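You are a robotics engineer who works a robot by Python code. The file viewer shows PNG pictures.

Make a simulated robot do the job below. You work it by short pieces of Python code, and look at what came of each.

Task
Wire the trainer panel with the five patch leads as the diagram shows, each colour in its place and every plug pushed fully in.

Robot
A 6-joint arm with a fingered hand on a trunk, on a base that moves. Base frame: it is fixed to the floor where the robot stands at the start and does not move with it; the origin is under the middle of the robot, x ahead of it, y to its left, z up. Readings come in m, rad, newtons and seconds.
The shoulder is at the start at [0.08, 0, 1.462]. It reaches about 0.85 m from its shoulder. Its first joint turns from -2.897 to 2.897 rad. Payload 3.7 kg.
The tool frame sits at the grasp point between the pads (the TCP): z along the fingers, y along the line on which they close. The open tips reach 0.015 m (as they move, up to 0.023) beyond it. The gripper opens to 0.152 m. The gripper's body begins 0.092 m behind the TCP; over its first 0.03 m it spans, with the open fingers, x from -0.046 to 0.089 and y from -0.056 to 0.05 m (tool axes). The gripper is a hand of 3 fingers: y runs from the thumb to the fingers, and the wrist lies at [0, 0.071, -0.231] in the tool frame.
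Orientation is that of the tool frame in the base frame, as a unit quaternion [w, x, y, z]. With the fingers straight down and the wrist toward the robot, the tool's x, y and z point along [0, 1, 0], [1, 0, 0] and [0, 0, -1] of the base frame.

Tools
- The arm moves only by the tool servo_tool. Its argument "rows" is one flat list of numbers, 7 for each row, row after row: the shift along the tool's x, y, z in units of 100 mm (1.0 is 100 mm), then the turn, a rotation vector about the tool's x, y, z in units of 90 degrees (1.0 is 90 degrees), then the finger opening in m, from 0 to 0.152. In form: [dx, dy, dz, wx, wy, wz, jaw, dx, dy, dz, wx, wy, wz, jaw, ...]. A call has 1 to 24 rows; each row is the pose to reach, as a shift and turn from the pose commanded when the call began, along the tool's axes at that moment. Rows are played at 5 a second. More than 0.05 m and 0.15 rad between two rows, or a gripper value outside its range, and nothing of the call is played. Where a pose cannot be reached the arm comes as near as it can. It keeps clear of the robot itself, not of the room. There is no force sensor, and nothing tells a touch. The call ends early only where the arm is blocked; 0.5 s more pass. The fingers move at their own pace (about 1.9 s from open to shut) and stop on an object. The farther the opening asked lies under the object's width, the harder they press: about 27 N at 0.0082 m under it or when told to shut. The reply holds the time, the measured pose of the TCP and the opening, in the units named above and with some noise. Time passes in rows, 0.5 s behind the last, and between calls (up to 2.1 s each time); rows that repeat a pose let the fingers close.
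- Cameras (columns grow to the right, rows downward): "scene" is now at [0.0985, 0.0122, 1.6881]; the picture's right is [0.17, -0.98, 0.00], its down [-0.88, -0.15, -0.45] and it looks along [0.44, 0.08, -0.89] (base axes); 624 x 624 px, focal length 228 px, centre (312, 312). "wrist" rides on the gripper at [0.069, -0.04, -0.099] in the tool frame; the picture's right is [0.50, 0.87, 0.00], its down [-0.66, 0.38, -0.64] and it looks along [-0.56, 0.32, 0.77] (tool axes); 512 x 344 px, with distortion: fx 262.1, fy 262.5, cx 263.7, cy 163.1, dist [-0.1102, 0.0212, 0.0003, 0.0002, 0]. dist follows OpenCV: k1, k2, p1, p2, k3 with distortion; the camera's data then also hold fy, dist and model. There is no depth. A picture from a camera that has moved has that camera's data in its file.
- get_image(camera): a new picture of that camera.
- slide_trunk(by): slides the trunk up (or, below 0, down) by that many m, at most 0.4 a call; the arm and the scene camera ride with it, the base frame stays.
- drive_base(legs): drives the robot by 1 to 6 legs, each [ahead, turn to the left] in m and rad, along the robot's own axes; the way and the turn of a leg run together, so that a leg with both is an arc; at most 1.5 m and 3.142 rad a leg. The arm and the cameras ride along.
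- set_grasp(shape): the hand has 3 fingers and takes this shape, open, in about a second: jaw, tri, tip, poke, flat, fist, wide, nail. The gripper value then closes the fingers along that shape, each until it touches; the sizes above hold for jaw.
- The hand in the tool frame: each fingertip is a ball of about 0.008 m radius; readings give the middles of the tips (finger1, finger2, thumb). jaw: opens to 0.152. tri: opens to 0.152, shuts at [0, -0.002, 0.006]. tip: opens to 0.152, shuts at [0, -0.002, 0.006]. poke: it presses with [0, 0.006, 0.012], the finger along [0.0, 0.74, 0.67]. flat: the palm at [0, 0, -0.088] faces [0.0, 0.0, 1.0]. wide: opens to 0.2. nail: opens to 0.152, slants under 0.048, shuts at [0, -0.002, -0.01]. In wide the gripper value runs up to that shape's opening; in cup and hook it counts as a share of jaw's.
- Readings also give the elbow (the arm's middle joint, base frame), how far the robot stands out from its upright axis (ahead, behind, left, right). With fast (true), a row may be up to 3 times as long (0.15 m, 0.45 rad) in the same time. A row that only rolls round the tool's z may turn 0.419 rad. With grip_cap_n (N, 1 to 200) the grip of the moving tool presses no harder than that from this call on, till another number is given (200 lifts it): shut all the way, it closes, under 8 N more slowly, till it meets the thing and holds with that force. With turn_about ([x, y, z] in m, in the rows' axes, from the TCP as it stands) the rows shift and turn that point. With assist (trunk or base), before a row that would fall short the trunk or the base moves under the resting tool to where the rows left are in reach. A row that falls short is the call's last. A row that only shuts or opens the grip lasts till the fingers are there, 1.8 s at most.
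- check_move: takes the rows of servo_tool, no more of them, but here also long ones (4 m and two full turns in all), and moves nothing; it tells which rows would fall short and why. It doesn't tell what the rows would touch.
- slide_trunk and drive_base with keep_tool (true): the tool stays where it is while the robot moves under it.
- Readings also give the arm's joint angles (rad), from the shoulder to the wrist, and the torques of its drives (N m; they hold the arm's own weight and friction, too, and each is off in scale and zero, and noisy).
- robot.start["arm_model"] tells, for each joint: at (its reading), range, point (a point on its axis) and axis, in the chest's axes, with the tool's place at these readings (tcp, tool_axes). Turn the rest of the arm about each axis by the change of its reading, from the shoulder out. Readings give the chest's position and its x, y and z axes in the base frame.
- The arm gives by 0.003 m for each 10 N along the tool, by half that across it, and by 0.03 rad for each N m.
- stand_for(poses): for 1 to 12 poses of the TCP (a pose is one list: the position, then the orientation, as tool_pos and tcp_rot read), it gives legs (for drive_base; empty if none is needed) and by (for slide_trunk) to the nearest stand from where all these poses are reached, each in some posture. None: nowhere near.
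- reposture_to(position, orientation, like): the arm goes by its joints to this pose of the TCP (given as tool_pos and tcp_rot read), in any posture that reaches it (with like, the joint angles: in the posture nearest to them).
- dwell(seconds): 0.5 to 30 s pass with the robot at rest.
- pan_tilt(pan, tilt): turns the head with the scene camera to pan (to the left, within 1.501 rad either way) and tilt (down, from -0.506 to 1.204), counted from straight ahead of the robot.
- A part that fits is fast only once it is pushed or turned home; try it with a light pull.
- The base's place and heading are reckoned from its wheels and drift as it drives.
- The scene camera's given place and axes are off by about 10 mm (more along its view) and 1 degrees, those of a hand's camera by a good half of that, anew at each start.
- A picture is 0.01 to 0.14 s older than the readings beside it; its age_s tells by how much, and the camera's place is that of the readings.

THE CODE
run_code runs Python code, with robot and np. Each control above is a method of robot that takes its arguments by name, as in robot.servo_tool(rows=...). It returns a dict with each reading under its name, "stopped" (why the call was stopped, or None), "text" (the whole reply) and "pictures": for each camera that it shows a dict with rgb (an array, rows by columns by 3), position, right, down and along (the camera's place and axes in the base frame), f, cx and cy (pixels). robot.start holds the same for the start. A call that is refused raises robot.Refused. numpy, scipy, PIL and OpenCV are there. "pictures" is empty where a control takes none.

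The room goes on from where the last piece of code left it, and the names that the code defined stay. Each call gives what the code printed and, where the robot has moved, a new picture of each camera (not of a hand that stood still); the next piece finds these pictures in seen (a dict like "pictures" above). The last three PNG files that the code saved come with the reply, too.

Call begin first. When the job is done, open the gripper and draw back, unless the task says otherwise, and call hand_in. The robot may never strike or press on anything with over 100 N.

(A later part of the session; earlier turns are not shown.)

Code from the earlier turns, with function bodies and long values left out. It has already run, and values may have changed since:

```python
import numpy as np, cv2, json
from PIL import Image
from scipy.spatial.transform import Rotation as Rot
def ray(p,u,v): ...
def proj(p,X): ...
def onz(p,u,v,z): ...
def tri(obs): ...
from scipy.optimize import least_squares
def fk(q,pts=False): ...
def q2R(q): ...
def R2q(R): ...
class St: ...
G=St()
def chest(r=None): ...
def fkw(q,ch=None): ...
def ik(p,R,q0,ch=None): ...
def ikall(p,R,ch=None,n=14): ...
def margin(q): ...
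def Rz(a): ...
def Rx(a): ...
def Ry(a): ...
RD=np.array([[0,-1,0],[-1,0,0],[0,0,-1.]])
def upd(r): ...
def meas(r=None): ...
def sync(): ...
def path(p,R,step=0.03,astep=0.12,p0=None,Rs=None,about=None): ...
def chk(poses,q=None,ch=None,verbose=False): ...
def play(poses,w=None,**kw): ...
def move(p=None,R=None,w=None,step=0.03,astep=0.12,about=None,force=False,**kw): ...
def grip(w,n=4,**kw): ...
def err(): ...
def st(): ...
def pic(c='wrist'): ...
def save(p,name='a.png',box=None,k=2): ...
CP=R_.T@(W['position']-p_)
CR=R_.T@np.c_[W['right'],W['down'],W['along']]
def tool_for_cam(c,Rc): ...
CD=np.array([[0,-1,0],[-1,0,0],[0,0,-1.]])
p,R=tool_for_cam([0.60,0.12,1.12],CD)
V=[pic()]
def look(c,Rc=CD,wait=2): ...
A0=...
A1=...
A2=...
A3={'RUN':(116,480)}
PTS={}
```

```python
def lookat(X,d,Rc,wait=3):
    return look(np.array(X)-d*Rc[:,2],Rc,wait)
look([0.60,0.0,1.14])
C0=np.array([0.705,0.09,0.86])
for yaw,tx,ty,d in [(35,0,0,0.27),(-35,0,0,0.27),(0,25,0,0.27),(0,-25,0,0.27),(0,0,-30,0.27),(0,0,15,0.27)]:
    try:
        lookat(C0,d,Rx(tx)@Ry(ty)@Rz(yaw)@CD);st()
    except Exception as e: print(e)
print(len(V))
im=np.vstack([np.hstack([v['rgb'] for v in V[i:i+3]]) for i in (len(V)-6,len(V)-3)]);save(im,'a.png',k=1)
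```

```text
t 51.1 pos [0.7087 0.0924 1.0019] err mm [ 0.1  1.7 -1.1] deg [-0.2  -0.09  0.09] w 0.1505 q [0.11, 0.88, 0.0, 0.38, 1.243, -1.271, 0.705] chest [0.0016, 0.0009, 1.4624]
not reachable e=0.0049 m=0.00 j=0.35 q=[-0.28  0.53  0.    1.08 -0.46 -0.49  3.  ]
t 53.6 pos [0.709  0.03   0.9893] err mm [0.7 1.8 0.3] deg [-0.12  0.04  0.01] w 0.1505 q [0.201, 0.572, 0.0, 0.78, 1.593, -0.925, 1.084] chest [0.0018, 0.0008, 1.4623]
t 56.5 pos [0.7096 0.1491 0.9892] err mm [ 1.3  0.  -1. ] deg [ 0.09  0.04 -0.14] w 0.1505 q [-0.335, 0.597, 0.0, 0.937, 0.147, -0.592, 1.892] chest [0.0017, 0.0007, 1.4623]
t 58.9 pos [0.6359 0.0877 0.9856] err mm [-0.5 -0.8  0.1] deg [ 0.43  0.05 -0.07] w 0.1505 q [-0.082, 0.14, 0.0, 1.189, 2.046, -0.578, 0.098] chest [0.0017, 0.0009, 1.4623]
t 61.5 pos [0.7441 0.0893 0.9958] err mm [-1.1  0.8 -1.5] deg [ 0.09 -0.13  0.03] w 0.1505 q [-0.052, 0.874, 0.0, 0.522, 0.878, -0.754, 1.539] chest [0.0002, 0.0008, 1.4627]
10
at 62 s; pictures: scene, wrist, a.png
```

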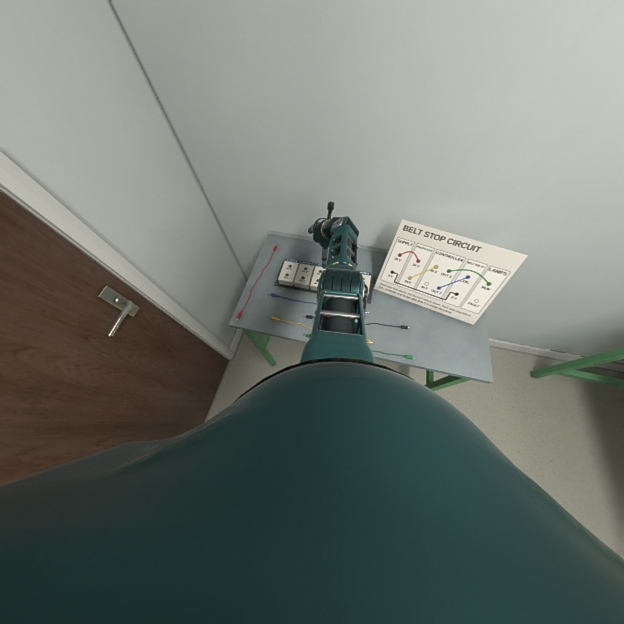

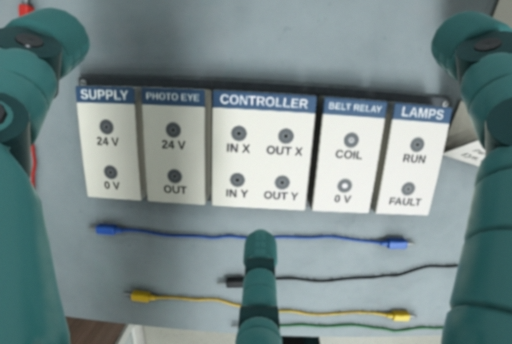

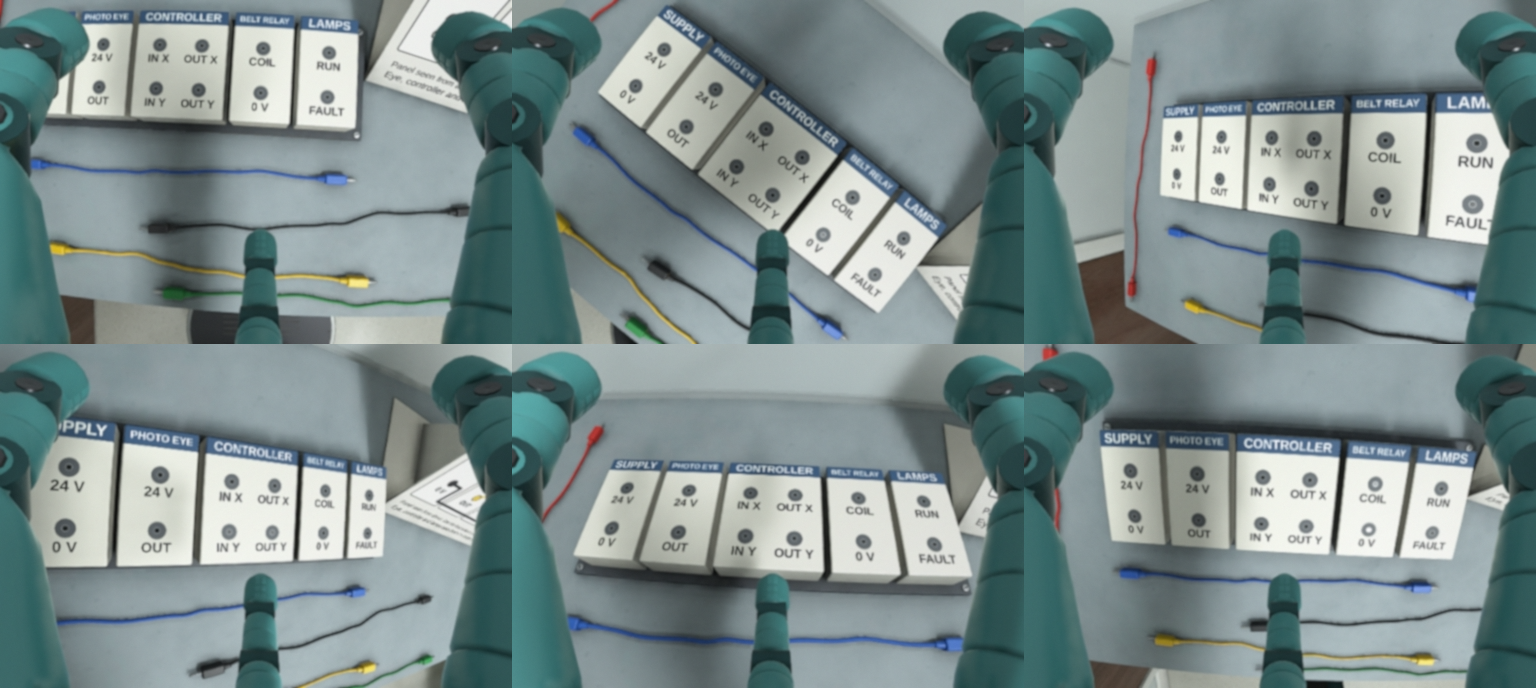

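```python
from scipy import ndimage as ndi
SK=['S24','S0','P24','POUT','INX','INY','OUTX','OUTY','COIL','R0','RUN','FAULT']
def cam(p,x=None):
    # corrected camera: x = shift(3) and rotvec(3) in the camera's own axes
    x=G.cal if x is None else x
    Rc=np.c_[p['right'],p['down'],p['along']]
    U,_,Vt=np.linalg.svd(Rc);Rc=U@Vt
    R2=Rc@Rot.from_rotvec(x[3:6]).as_matrix()
    q=dict(p);q['position']=np.array(p['position'])+Rc@x[:3];q['right'],q['down'],q['along']=R2.T
    return q
G.cal=np.zeros(6)
def findsock(p,X,rad=0.0075):
    uv=proj(p,X)[0];d=np.linalg.norm(X-p['position']);rp=rad/d*262
    h=int(rp*2.2)+2;u,v=int(round(uv[0])),int(round(uv[1]))
    if u-h<0 or v-h<0 or u+h>=512 or v+h>=344: return None
    w=p['rgb'][v-h:v+h+1,u-h:u+h+1].astype(float);g=w.mean(2)
    if ((w[...,1]-w[...,0])>28).mean()>0.15: return None
    bg=np.percentile(g,80);k=4
    gg=cv2.resize(g,None,fx=k,fy=k,interpolation=cv2.INTER_CUBIC)
    m=ndi.binary_fill_holes(gg<bg*0.74)
    m=ndi.binary_opening(m,iterations=int(rp*k*0.45))
    L,n=ndi.label(m);best=None
    for i in range(1,n+1):
        a=(L==i).sum()/k/k;c=(np.array(ndi.center_of_mass(L==i))[::-1]+0.5)/k-0.5
        dd=np.linalg.norm(c-h)
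        if 0.45<a/(np.pi*rp*rp)<1.5 and dd<rp*1.1 and (best is None or dd<best[0]): best=(dd,c,a)
    if best is None: return None
    return best[1]+[u-h,v-h],np.sqrt(best[2]/np.pi)*d/262
def bundle(views,it=2):
    for _ in range(it):
        ob=[]
        for i in views:
            for j,k in enumerate(SK):
                f=findsock(cam(V[i]),PTS[k])
                if f is not None: ob.append((i,j,f[0],f[1]))
        def F(x):
            cs={i:cam(V[i],x[:6]) for i in views};P=x[6:].reshape(-1,3)
            return np.r_[np.concatenate([proj(cs[i],P[j])[0]-uv for i,j,uv,_ in ob]),x[:3]/0.02,x[3:6]/0.03]
        o=least_squares(F,np.r_[G.cal,np.concatenate([PTS[k] for k in SK])],loss='soft_l1',f_scale=0.5)
        G.cal=o.x[:6]
        for j,k in enumerate(SK): PTS[k]=o.x[6:].reshape(-1,3)[j]
    res=o.fun[:-6].reshape(-1,2)
    print(len(ob),'rms',np.sqrt((res**2).mean()),'cal',G.cal[:3]*1000,np.degrees(G.cal[3:]),'rad',np.median([o[3] for o in ob]))
    for i in views: 
        m=np.array([o[0]==i for o in ob]);print(i,m.sum(),res[m].mean(0).round(2),res[m].std(0).round(2))
    for k in SK: print(k,PTS[k])
bundle([0,1,2,4,5,6,7,8,9],3)
```

```text
97 rms 0.5215076488568131 cal [ 4.0104  1.2095 14.0518] [-0.821  -0.2877 -0.2644] rad 0.007960488550290475
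0 11 [0.09 0.79] [0.12 0.11]
1 10 [ 0.53 -0.23] [0.25 0.13]
2 10 [ 0.21 -0.44] [0.16 0.09]
4 10 [-1.25  0.29] [0.57 0.17]
5 12 [-0.18 -0.09] [0.29 0.23]
6 10 [-0.15 -0.48] [0.12 0.24]
7 10 [-0.18 -0.26] [0.23 0.27]
8 12 [-0.39  0.12] [0.46 0.17]
9 12 [0.62 0.31] [0.18 0.09]
S24 [0.7336 0.2538 0.844 ]
S0 [0.6836 0.2565 0.8442]
P24 [0.7297 0.1806 0.8439]
POUT [0.6799 0.1833 0.8442]
INX [0.7262 0.1126 0.8435]
INY [0.6763 0.1152 0.8438]
OUTX [0.7237 0.0647 0.8433]
OUTY [0.6738 0.0672 0.8436]
COIL [ 0.7202 -0.0033  0.8431]
R0 [ 0.6703 -0.0008  0.8435]
RUN [ 0.7164 -0.0765  0.843 ]
FAULT [ 0.6665 -0.0738  0.8436]
at 62 s; pictures: none, as the robot has not moved
```

```python
for i in range(5):
    upd(robot.dwell(seconds=0.5));x=pic()
    f=findsock(cam(x),PTS['INX']);print(x['position'],x['along'],f[0],proj(cam(x),PTS['INX'])[0],G.r['tool_pos'],G.r['tcp_rot'],G.r['joint angles'],x['age_s'])
print(G.p, fkw(np.array(G.r['joint angles']))[0])
def overlay(p,pts,name,k=3,rad=None,box=None,lines=None):
    im=cv2.resize(p['rgb'],None,fx=k,fy=k,interpolation=cv2.INTER_CUBIC)
    for X,col,r in pts:
        uv=proj(p,X)[0];d=np.linalg.norm(X-p['position'])
        c=(uv+0.5)*k-0.5
        cv2.circle(im,(int(round(c[0]*16)),int(round(c[1]*16))),max(16,int(r/d*p['f']*k*16)),col,1,cv2.LINE_AA,4)
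    for P,col in (lines or []):
        uv=(proj(p,np.array(P))+0.5)*k-0.5
        cv2.polylines(im,[np.round(uv*16).astype(np.int32)],False,col,1,cv2.LINE_AA,4)
    if box: im=im[box[1]*k:box[3]*k,box[0]*k:box[2]*k]
    if name: Image.fromarray(im).save(name)
    return im
grip(0.03,8);x=pic();p_,R_=meas()
ft=np.array(G.r['fingertips']);print(ft)
def campts(x,cal):
    return cam(x,cal)
im1=overlay(cam(x,np.zeros(6)),[(p_+R_@f,(255,0,0),0.008) for f in ft],None,4,box=(150,60,380,240))
im2=overlay(cam(x),[(p_+R_@f,(255,255,0),0.008) for f in ft],None,4,box=(150,60,380,240))
save(np.hstack([im1,im2]),'a.png',k=1)
```

```text
[0.7751 0.0889 1.1211] [-0.2601  0.004  -0.9655] [238.4068 133.0205] [239.12   133.4198] [0.7442, 0.0894, 0.9955] [-0.056, 0.943, -0.253, 0.209] [-0.052, 0.874, 0.0, 0.522, 0.878, -0.754, 1.539] 0.029
[0.7751 0.0889 1.1211] [-0.2601  0.004  -0.9655] [238.4225 133.0395] [239.1176 133.4187] [0.7442, 0.0894, 0.9956] [-0.056, 0.943, -0.253, 0.209] [-0.052, 0.874, 0.0, 0.522, 0.878, -0.754, 1.539] 0.038
[0.7751 0.0889 1.1212] [-0.26    0.004  -0.9656] [238.4083 132.9833] [239.13   133.4377] [0.7442, 0.0894, 0.9956] [-0.057, 0.943, -0.253, 0.209] [-0.052, 0.874, 0.0, 0.522, 0.878, -0.754, 1.539] 0.047
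[0.7751 0.0889 1.1212] [-0.2599  0.004  -0.9656] [238.4357 132.9466] [239.1301 133.4645] [0.7442, 0.0894, 0.9957] [-0.057, 0.943, -0.253, 0.209] [-0.052, 0.874, 0.0, 0.522, 0.878, -0.754, 1.539] 0.023
[0.7751 0.0889 1.1212] [-0.26    0.004  -0.9656] [238.433  132.9412] [239.1276 133.4366] [0.7442, 0.0894, 0.9957] [-0.057, 0.943, -0.253, 0.209] [-0.052, 0.874, 0.0, 0.522, 0.878, -0.754, 1.539] 0.032
[0.7452 0.0885 0.9973] [0.7446 0.0906 0.9964]
[[ 0.0205  0.0107  0.0053]
 [-0.0196  0.0123  0.0063]
 [-0.0003 -0.0242  0.0059]]
at 68 s; pictures: scene, wrist, a.png
```

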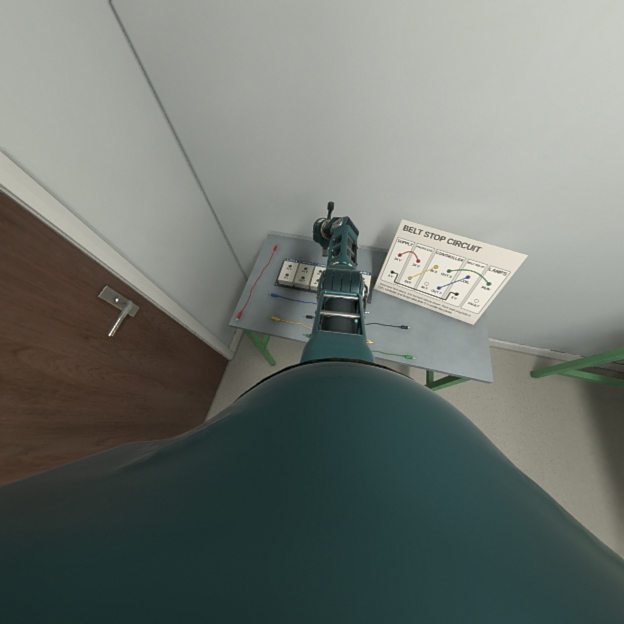

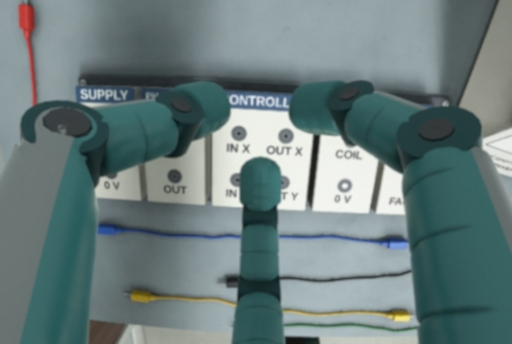

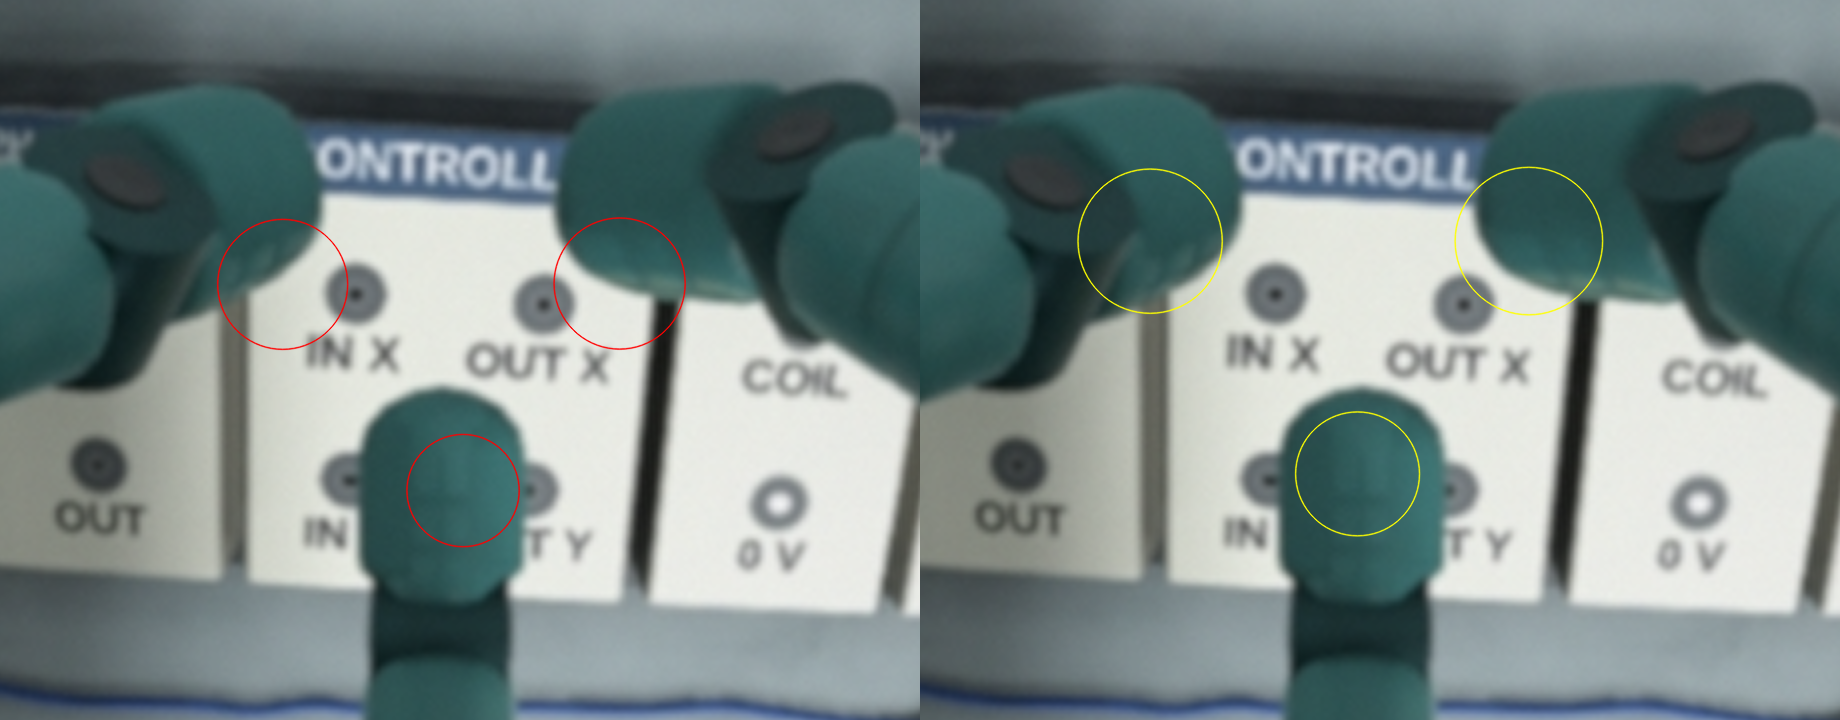

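```python
for k in ['bL','bR','yL','kL']:
    ob=[(cam(V[i]),(A[k][0]-0.5)/2,(A[k][1]-0.5)/2) for i,A in enumerate([A0,A1,A2,A3]) if k in A]
    X,e=tri(ob);PTS[k]=X;print(k,X,np.round(np.array(e)*1000,1))
grip(0.152,6)
ims=[]
for Rc,d in [(CD,0.20),(Ry(-35)@CD,0.22),(Rx(-35)@CD,0.22)]:
    p,R=tool_for_cam(PTS['bL']-d*Rc[:,2],Rc)
    tips=np.array([[0.073,0.042,0.006],[-0.073,0.042,0.006],[0,-0.084,0.006],[0,0.05,-0.1],[-0.046,0,-0.1]])@R.T+p
    print(tips.round(3).tolist(),chk(path(p,R)))
```

```text
bL [0.5925 0.2985 0.8144] [0. 0.]
bR [ 0.5749 -0.0921  0.8135] [0.2 0.2]
yL [0.4823 0.2674 0.8135] [0.4 0.4]
kL [0.512  0.1262 0.8093] [0.8 0.8]
[[0.632, 0.224, 0.91], [0.535, 0.297, 0.829], [0.632, 0.37, 0.91], [0.512, 0.254, 0.948], [0.501, 0.32, 0.939]] (np.float64(1.1355328641524288e-07), np.float64(0.6606361325082553), np.float64(0.7661016439610702), array([-0.6044,  0.468 ,  0.    ,  0.7115,  1.5627, -0.0384,  0.9188]))
[[0.559, 0.224, 0.932], [0.526, 0.297, 0.81], [0.559, 0.37, 0.932], [0.439, 0.254, 0.894], [0.435, 0.32, 0.88]] (np.float64(0.04807015614637225), np.float64(4.440892098500626e-16), np.float64(0.9015177752045755), array([-0.6041,  0.3044,  0.    ,  0.5449,  2.8623, -0.7754, -0.766 ]))
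[[0.632, 0.304, 0.952], [0.535, 0.317, 0.843], [0.632, 0.423, 0.868], [0.512, 0.35, 0.966], [0.501, 0.399, 0.92]] (np.float64(0.04179843027115509), np.float64(4.440892098500626e-16), np.float64(0.4965895702472266), array([-0.8024,  0.7534,  0.    ,  0.3252, -0.8431, -0.3336,  3.002 ]))
at 71 s; pictures: scene, wrist
```

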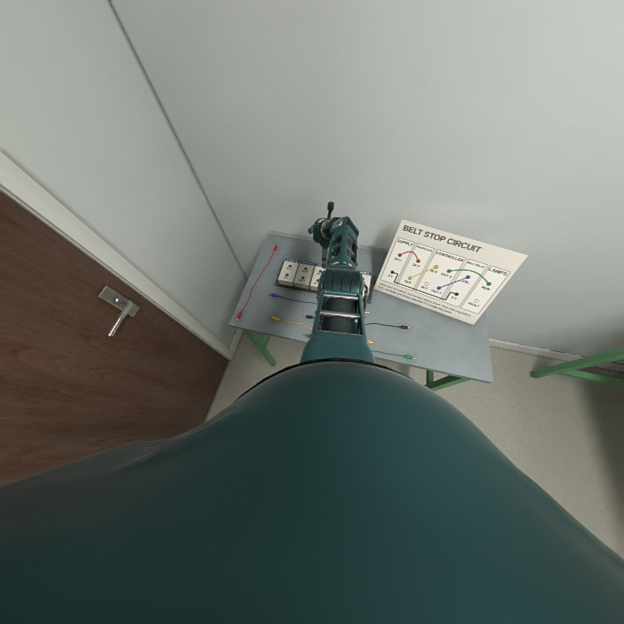

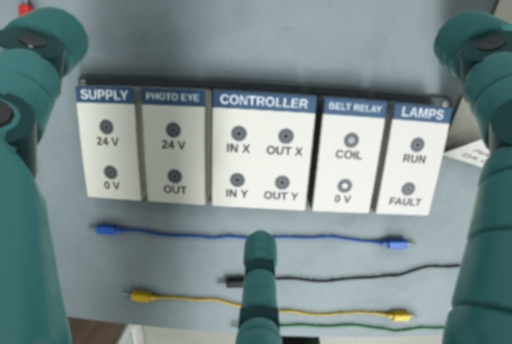

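```python
grip(0.08,5)
move([0.56,0.28,0.98],Ry(-15)@Rz(60)@RD)
CV=[]
for P,R in [([0.60,0.298,0.88],Ry(-25)@Rz(60)@RD),([0.615,0.298,0.86],Rz(60)@RD),([0.595,0.285,0.86],Ry(-10)@Rz(10)@RD)]:
    move(P,R);grip(G.w,3);CV.append(pic());st()
for i,c in enumerate(CV):
    u,v=proj(cam(c),PTS['bL'])[0].astype(int);print(u,v)
    save(c,f'c{i}.png',box=(u-80,v-50,u+80,v+50),k=7)
```

```text
t 77.9 pos [0.5996 0.2984 0.8792] err mm [-0.4  0.4 -0.8] deg [-0.23  0.19  0.17] w 0.0791 q [-0.546, 0.618, 0.0, 0.571, 0.627, -0.274, 1.965] chest [0.0008, 0.0004, 1.4618]
Traceback (most recent call last):
  File "code16", line 6, in <module>
    move(P,R);grip(G.w,3);CV.append(pic());st()
    ~~~~^^^^^
  File "code7", line 43, in move
    raise Exception(f'not reachable e={e:.4f} m={mm:.2f} j={j:.2f} q={q.round(2)}')
Exception: not reachable e=0.0468 m=0.20 j=0.36 q=[-0.45  0.84  0.    0.24  0.81 -0.47  1.92]
at 78 s; pictures: scene, wrist
```

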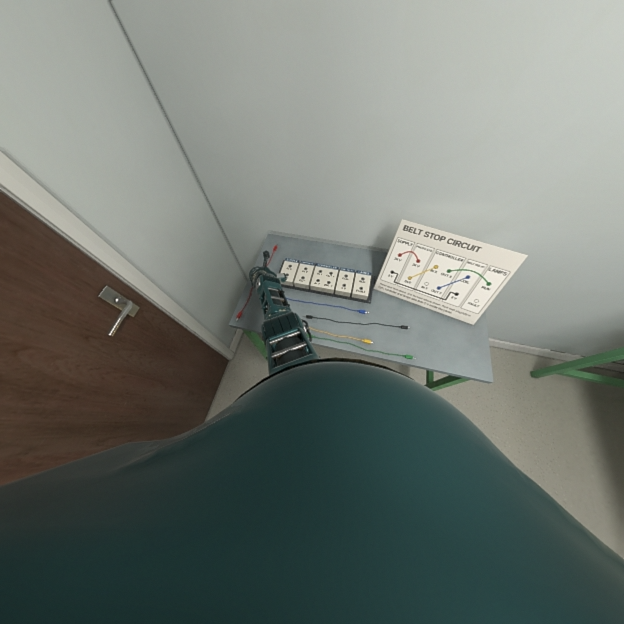

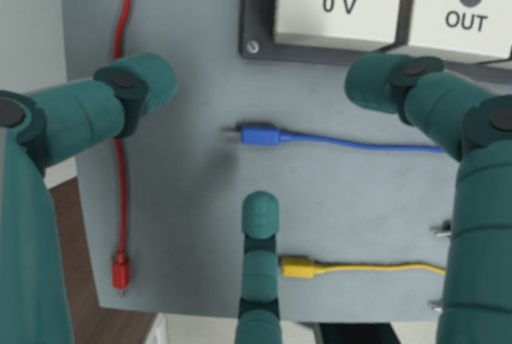

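```python
def trunk(by):
    r=upd(robot.slide_trunk(by=by,keep_tool=True))
    if r['stopped']: print('TRUNK',r['stopped']);sync()
    st()
trunk(-0.14)
for P,R in [([0.615,0.298,0.86],Rz(60)@RD),([0.585,0.30,0.86],Ry(-20)@Rz(80)@RD)]:
    move(P,R);grip(G.w,3);CV.append(pic());st()
for i,c in enumerate(CV):
    u,v=proj(cam(c),PTS['bL'])[0].astype(int);print(u,v)
    save(c,f'c{i}.png',box=(u-80,v-50,u+80,v+50),k=7)
```

```text
t 80.6 pos [0.5992 0.2998 0.8812] err mm [-0.8  1.8  1.2] deg [-0.23  0.19  0.17] w 0.0791 q [-0.548, 0.501, 0.0, 1.335, 0.206, -0.88, 2.443] chest [-0.0003, 0.0, 1.3237]
t 82.6 pos [0.6126 0.2981 0.8606] err mm [-2.4  0.1  0.6] deg [ 0.08 -0.14  0.34] w 0.0791 q [-0.442, 0.918, 0.0, 0.583, 0.469, -0.951, 2.365] chest [0.0004, 0.0004, 1.3222]
t 84.7 pos [0.5827 0.3008 0.861 ] err mm [-2.3  0.8  1. ] deg [ 0.09 -0.12 -0.  ] w 0.0791 q [-0.511, 0.553, 0.0, 1.236, 0.436, -1.08, 2.065] chest [0.0007, 0.0004, 1.3222]
258 137
256 133
259 110
at 85 s; pictures: scene, wrist, c0.png, c1.png, c2.png
```

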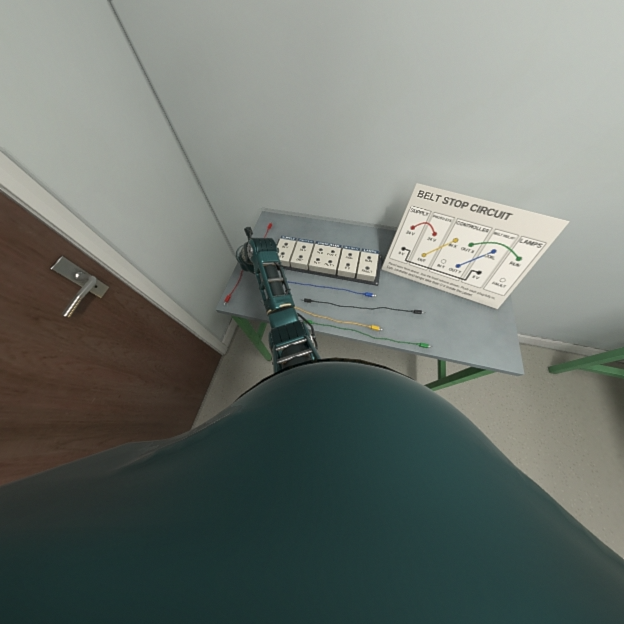

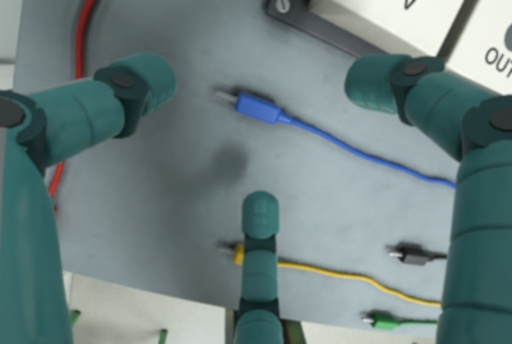

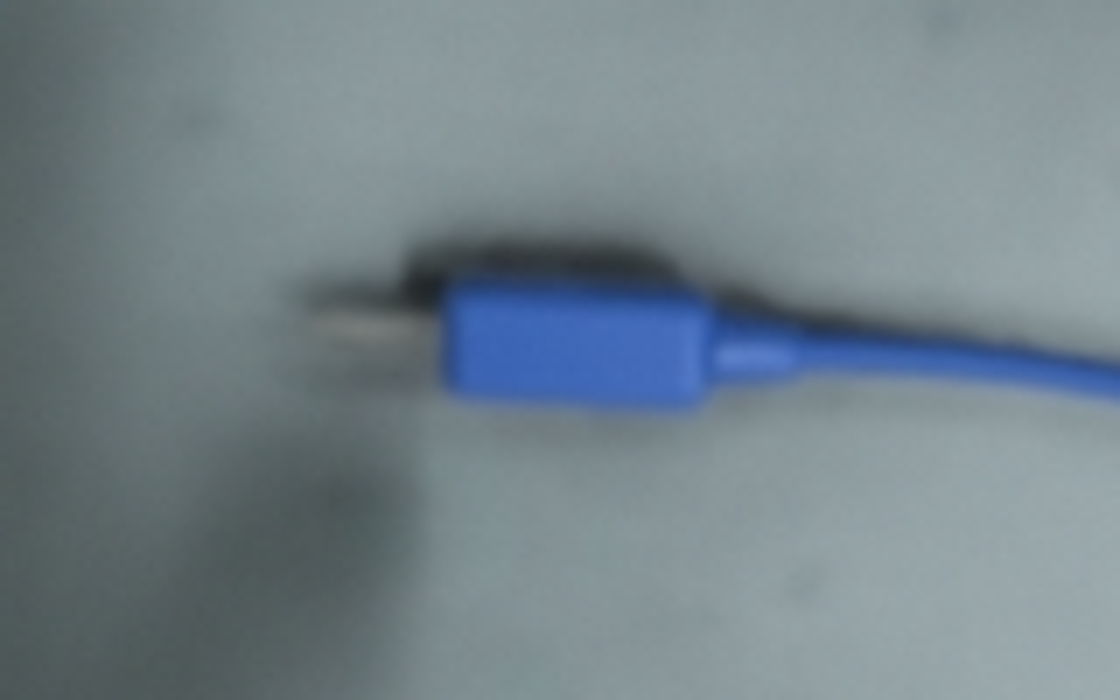

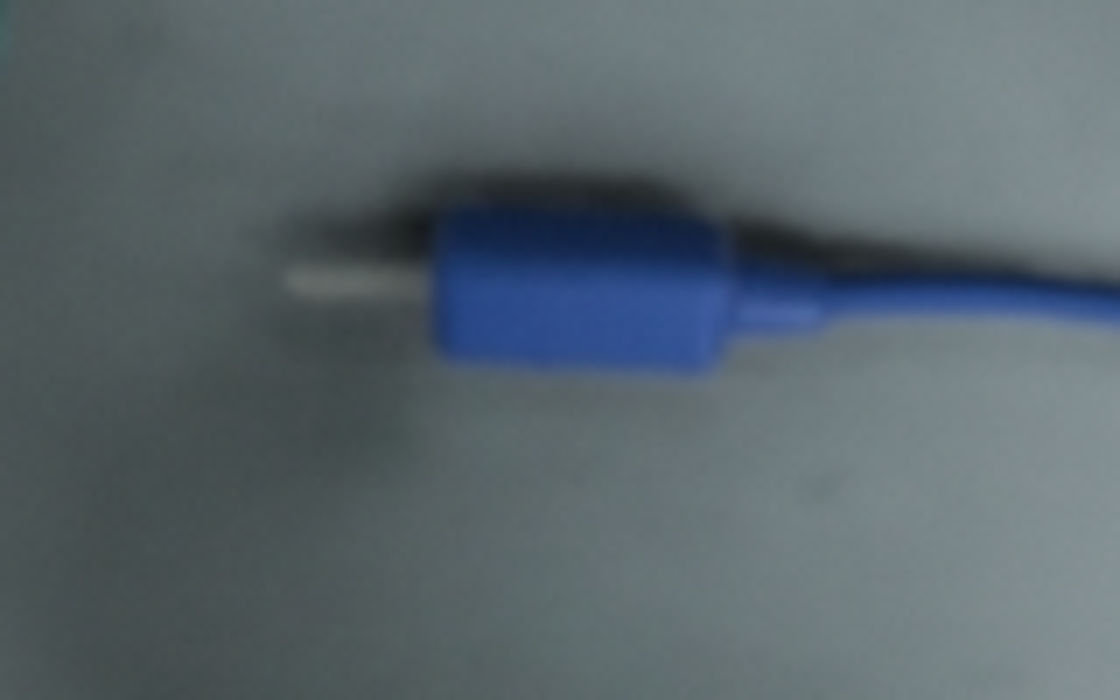

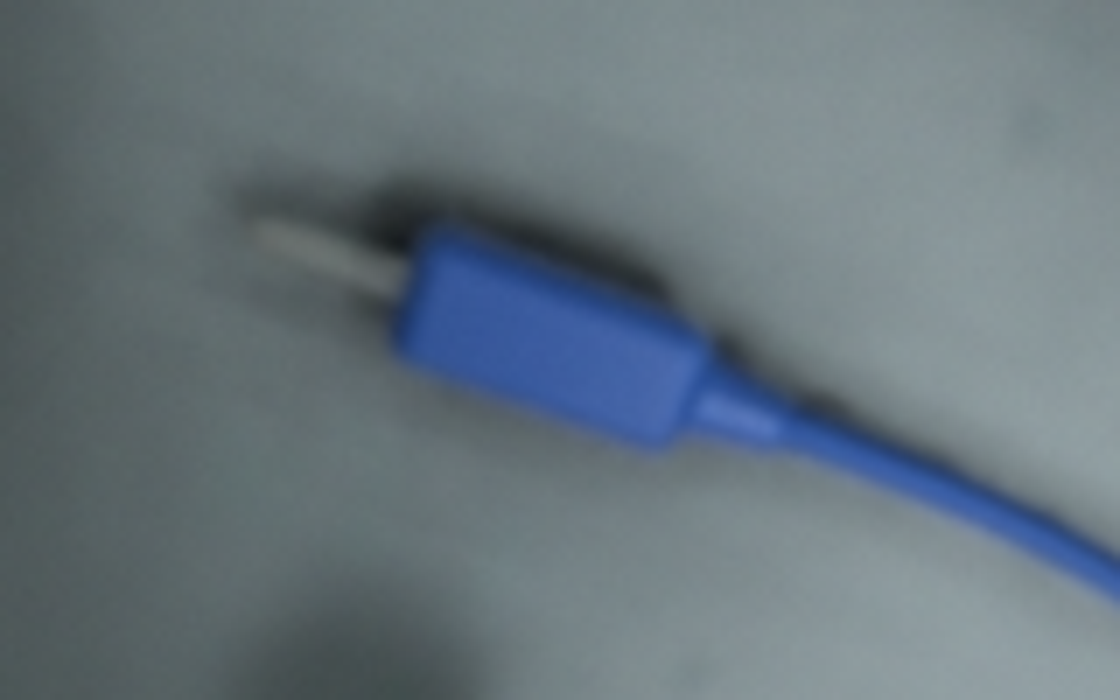

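```python
def px(i,x,y):
    u,v=proj(cam(CV[i]),PTS['bL'])[0].astype(int)
    return cam(CV[i]),u-80+(x+0.5)/7-0.5,v-50+(y+0.5)/7-0.5
for n,o in {'pintip':[(0,312,327),(1,285,280),(2,256,232)],'front near top':[(0,443,398),(1,436,358),(2,394,350)],'rear near top':[(0,703,410),(1,720,375),(2,664,450)],'sleeve end':[(0,800,354),(1,826,301),(2,786,421)],'rear far top':[(0,710,298),(1,730,268),(2,712,350)]}.items():
    print(n,tri([px(*a) for a in o]))
move([0.52,0.2,1.05],Ry(-25)@Rz(60)@RD)
sc=pic('scene');print(sc['position'])
best=[]
for x in [0.3,0.36]:
  for z in [1.3,1.38]:
    for y in [0.0,0.08]:
      for roll in [0,60,120,180,240,300]:
        R=Rx(90)@Rz(roll)@RD
        R=Rz(-20)@R
        q,e=ik(np.array([x,y,z]),R,np.array([0.7,0.2,0,2.0,1.5,-1.5,0.]))
        if e<1e-3: print(x,y,z,roll,q.round(2),R[:,2])
```

```text
pintip (array([0.5933, 0.3256, 0.8034]), [np.float64(0.00017930280490479047), np.float64(0.00043167661176757744), np.float64(0.00047114367233199025)])
front near top (array([0.5873, 0.3115, 0.8074]), [np.float64(0.0003792715563400034), np.float64(0.0004579762674765446), np.float64(0.0005770610087728098)])
rear near top (array([0.586 , 0.2853, 0.8077]), [np.float64(0.00024408787123978662), np.float64(0.0008158676648902798), np.float64(0.001052432146058814)])
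sleeve end (array([0.5913, 0.275 , 0.8035]), [np.float64(0.0003377797575746317), np.float64(0.00033411441785731835), np.float64(0.000574570481516621)])
rear far top (array([0.5965, 0.2845, 0.8061]), [np.float64(0.00059661826960621), np.float64(0.0005113344870667695), np.float64(0.0005802659225429474)])
[0.0985 0.0118 1.5487]
0.3 0.0 1.3 120 [ 0.92  0.35  0.    2.38  2.64 -1.34  2.26] [ 0.342   0.9397 -0.    ]
0.3 0.0 1.3 180 [ 0.86  0.58  0.    2.3   2.77 -1.81  1.48] [ 0.342   0.9397 -0.    ]
0.3 0.08 1.3 180 [ 0.66  0.52  0.    2.52  2.58 -1.66  1.52] [ 0.342   0.9397 -0.    ]
0.3 0.0 1.38 120 [ 0.92  0.61  0.    2.42  2.58 -1.07  2.43] [ 0.342   0.9397 -0.    ]
0.3 0.0 1.38 180 [ 0.86  0.84  0.    2.28  2.78 -1.59  1.56] [ 0.342   0.9397 -0.    ]
0.3 0.0 1.38 240 [ 0.92  1.04  0.    2.33  2.61 -1.97  0.78] [ 0.342   0.9397 -0.    ]
0.3 0.0 1.38 300 [ 1.09  1.08  0.    2.53  2.14 -1.95 -0.17] [ 0.342   0.9397 -0.    ]
0.3 0.08 1.38 180 [ 0.66  0.82  0.    2.5   2.57 -1.42  1.67] [ 0.342   0.9397 -0.    ]
0.3 0.08 1.38 240 [ 0.71  1.08  0.    2.54  2.47 -1.81  1.  ] [ 0.342   0.9397 -0.    ]
0.36 0.0 1.3 120 [ 0.77  0.42  0.    2.22  2.53 -1.37  2.16] [ 0.342   0.9397 -0.    ]
0.36 0.0 1.3 180 [ 0.73  0.64  0.    2.13  2.62 -1.9   1.39] [ 0.342   0.9397 -0.    ]
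0.36 0.08 1.3 120 [ 0.57  0.33  0.    2.42  2.34 -1.24  2.16] [ 0.342   0.9397 -0.    ]
0.36 0.08 1.3 180 [ 0.54  0.57  0.    2.32  2.45 -1.76  1.42] [ 0.342   0.9397 -0.    ]
0.36 0.0 1.38 120 [ 0.77  0.65  0.    2.27  2.47 -1.15  2.33] [ 0.342   0.9397 -0.    ]
0.36 0.0 1.38 180 [ 0.73  0.86  0.    2.11  2.65 -1.72  1.49] [ 0.342   0.9397 -0.    ]
0.36 0.08 1.38 120 [ 0.57  0.6   0.    2.46  2.23 -1.03  2.42] [ 0.342   0.9397 -0.    ]
0.36 0.08 1.38 180 [ 0.54  0.83  0.    2.31  2.46 -1.57  1.57] [ 0.342   0.9397 -0.    ]
0.36 0.08 1.38 240 [ 0.57  1.04  0.    2.37  2.3  -1.99  0.88] [ 0.342   0.9397 -0.    ]
at 87 s; pictures: scene, wrist
```

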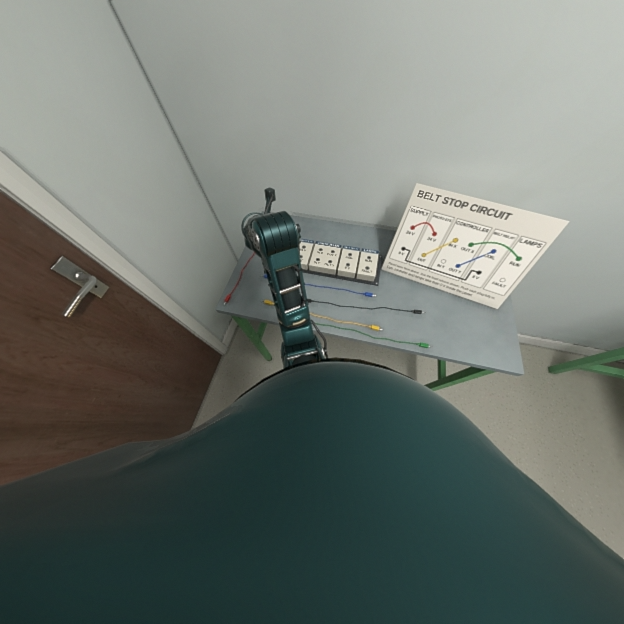

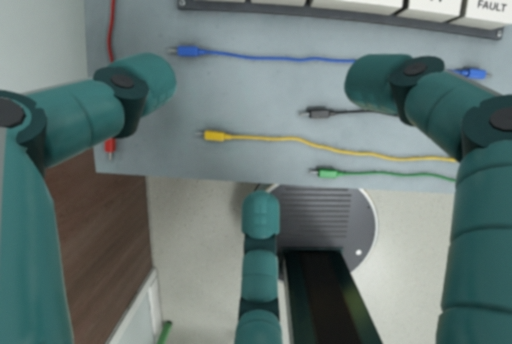

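```python
def repost(p,R,like=None):
    kw={} if like is None else {'like':[float(a) for a in like]}
    r=upd(robot.reposture_to(position=[float(a) for a in p],orientation=[float(a) for a in R2q(R)],**kw))
    G.p,G.R=np.array(p,float),R
    if r['stopped']: print('REPOST',r['stopped']);sync()
    st()
move([0.5,0.05,1.15],Ry(-45)@Rz(60)@RD)
R=Rz(-20)@Rx(90)@Rz(180)@RD
repost([0.3,0.02,1.38],R,[0.86,0.84,0,2.28,2.78,-1.59,1.56])
grip(0.016,6)
x=pic('scene');u,v=proj(x,G.p)[0].astype(int);save(x,'a.png',box=(u-60,v-100,u+200,v+100),k=5)
```

```text
Traceback (most recent call last):
  File "code19", line 8, in <module>
    move([0.5,0.05,1.15],Ry(-45)@Rz(60)@RD)
    ~~~~^^^^^^^^^^^^^^^^^^^^^^^^^^^^^^^^^^^
  File "code7", line 43, in move
    raise Exception(f'not reachable e={e:.4f} m={mm:.2f} j={j:.2f} q={q.round(2)}')
Exception: not reachable e=0.0134 m=0.00 j=0.12 q=[ 0.07  0.48  0.    2.57  0.7  -1.84  2.4 ]
at 87 s; pictures: none, as the robot has not moved
```

```python
move([0.60,0.08,1.15],Ry(-45)@Rz(70)@RD)
R=Rz(-20)@Rx(90)@Rz(180)@RD
repost([0.3,0.02,1.38],R,[0.86,0.84,0,2.28,2.78,-1.59,1.56])
grip(0.016,6)
x=pic('scene');u,v=proj(x,G.p)[0].astype(int);save(x,'a.png',box=(u-60,v-100,u+200,v+100),k=5)
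```

```text
t 91.8 pos [0.2992 0.0203 1.3802] err mm [-0.8  0.3  0.2] deg [ 0.   -0.    0.08] w 0.0792 q [0.817, 0.827, 0.0, 2.339, 2.738, -1.548, 1.581] chest [0.0004, 0.0002, 1.3222]
at 94 s; pictures: scene, wrist, a.png
```

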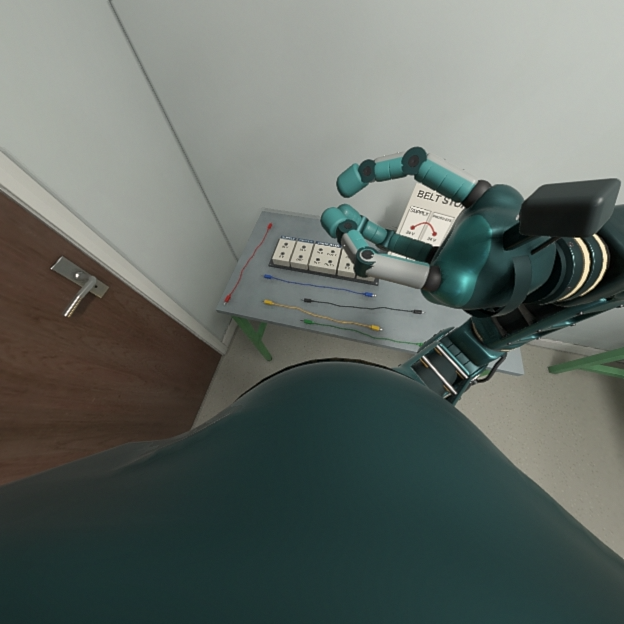

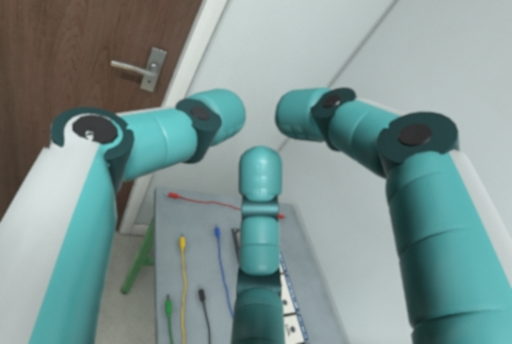

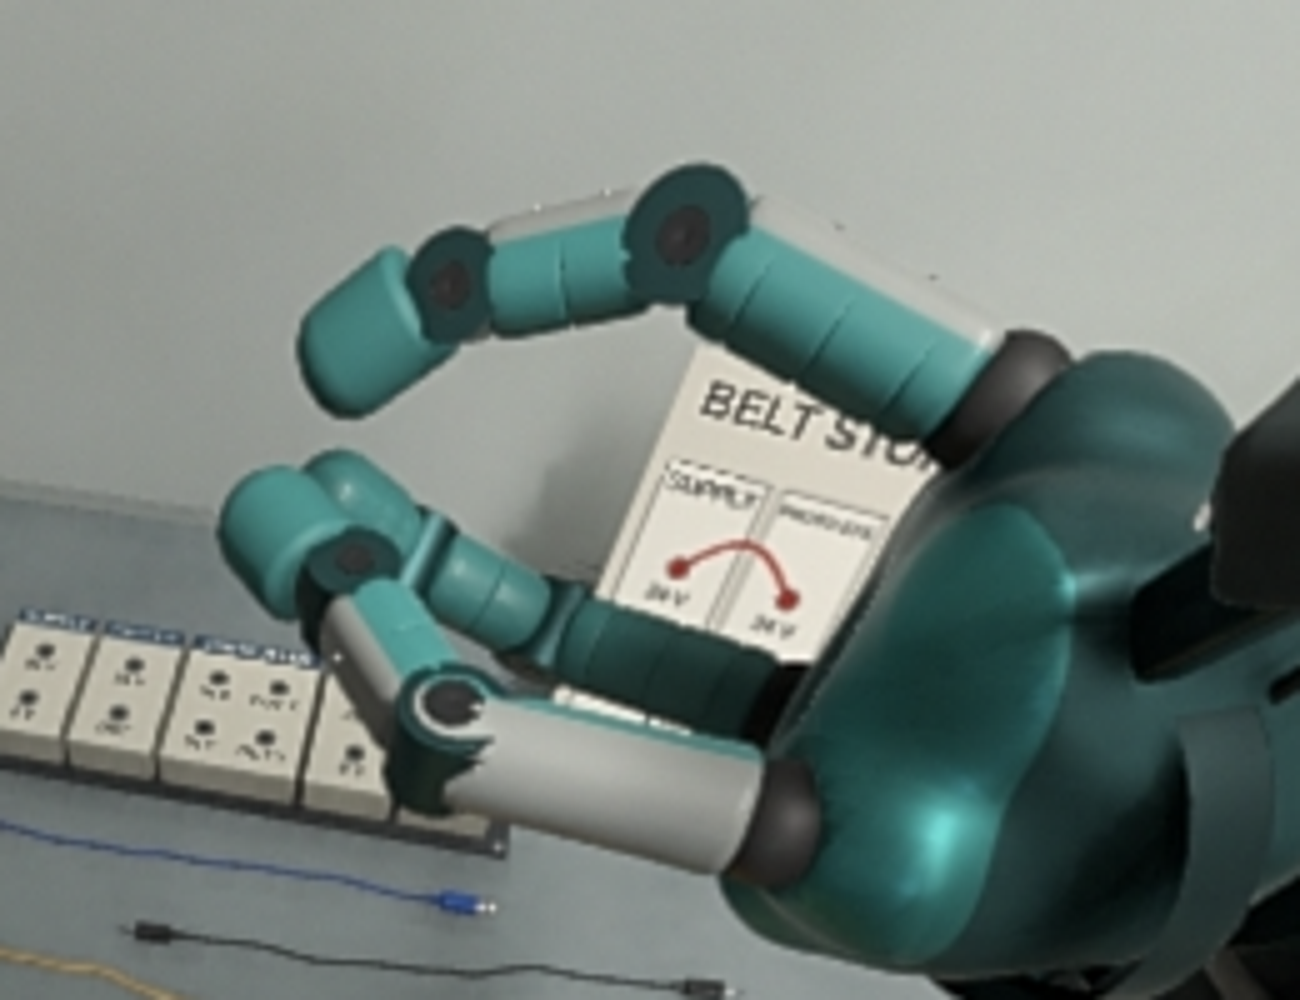

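```python
c=x['position']
d=c-(G.p-0.02*G.R[:,2]);d/=np.linalg.norm(d);print(G.R.T@d)
z=G.R[:,2]-d*(G.R[:,2]@d);z/=np.linalg.norm(z)
R=np.c_[d,np.cross(z,d),z];print(np.degrees(Rot.from_matrix(G.R.T@R).as_rotvec()),chk(path(G.p,R)))
try: move(G.p,R)
except Exception as e: print(e)
def rect(p,Rp,o,ax1,ax2,rng1,rng2,res=0.00025):
    a=np.arange(rng1[0],rng1[1],res);b=np.arange(rng2[0],rng2[1],res)
    A,B=np.meshgrid(a,b);X=o+A.reshape(-1,1)*ax1+B.reshape(-1,1)*ax2
    uv=proj(p,X).astype(np.float32)
    return cv2.remap(p['rgb'],uv[:,0].reshape(A.shape),uv[:,1].reshape(A.shape),cv2.INTER_CUBIC)
SH={};ims=[];ims2=[]
for sh in ['jaw','tri','tip','nail']:
    upd(robot.set_grasp(shape=sh));grip(0.016,10)
    x=pic('scene');w=pic();SH[sh]=(x,w,G.r['fingertips']);print(sh,G.r['fingertips'])
    p_,R_=meas()
    ims.append(rect(x,None,p_,-R_[:,2],R_[:,1],(-0.04,0.12),(-0.08,0.05)))
    ims2.append(cv2.resize(w['rgb'][60:260,130:390],None,fx=3,fy=3,interpolation=cv2.INTER_CUBIC))
save(np.vstack([np.hstack(ims[:2]),np.hstack(ims[2:])]),'a.png',k=1)
save(np.vstack([np.hstack(ims2[:2]),np.hstack(ims2[2:])]),'b.png',k=1)
```

```text
[ 0.6546 -0.7234 -0.2196]
[  5.2969  11.936  -47.6609] (np.float64(7.038536375240428e-08), np.float64(0.09664611001389423), np.float64(0.10132251618739907), array([ 0.7814,  0.8933,  0.    ,  2.2857,  2.6493, -1.9105,  0.7983]))
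jaw [[0.0144, 0.0075, 0.0058], [-0.0138, 0.0085, 0.0059], [-0.0001, -0.0168, 0.0063]]
tri [[0.0144, 0.0077, 0.0068], [-0.0139, 0.0079, 0.0058], [-0.0005, -0.0158, 0.0055]]
tip [[0.0145, 0.0079, 0.0065], [-0.0141, 0.0078, 0.0056], [-0.0003, -0.0178, 0.0063]]
nail [[0.0138, 0.008, -0.0101], [-0.014, 0.0081, -0.0108], [-0.0001, -0.0152, -0.0094]]
at 118 s; pictures: scene, wrist, a.png, b.png
```

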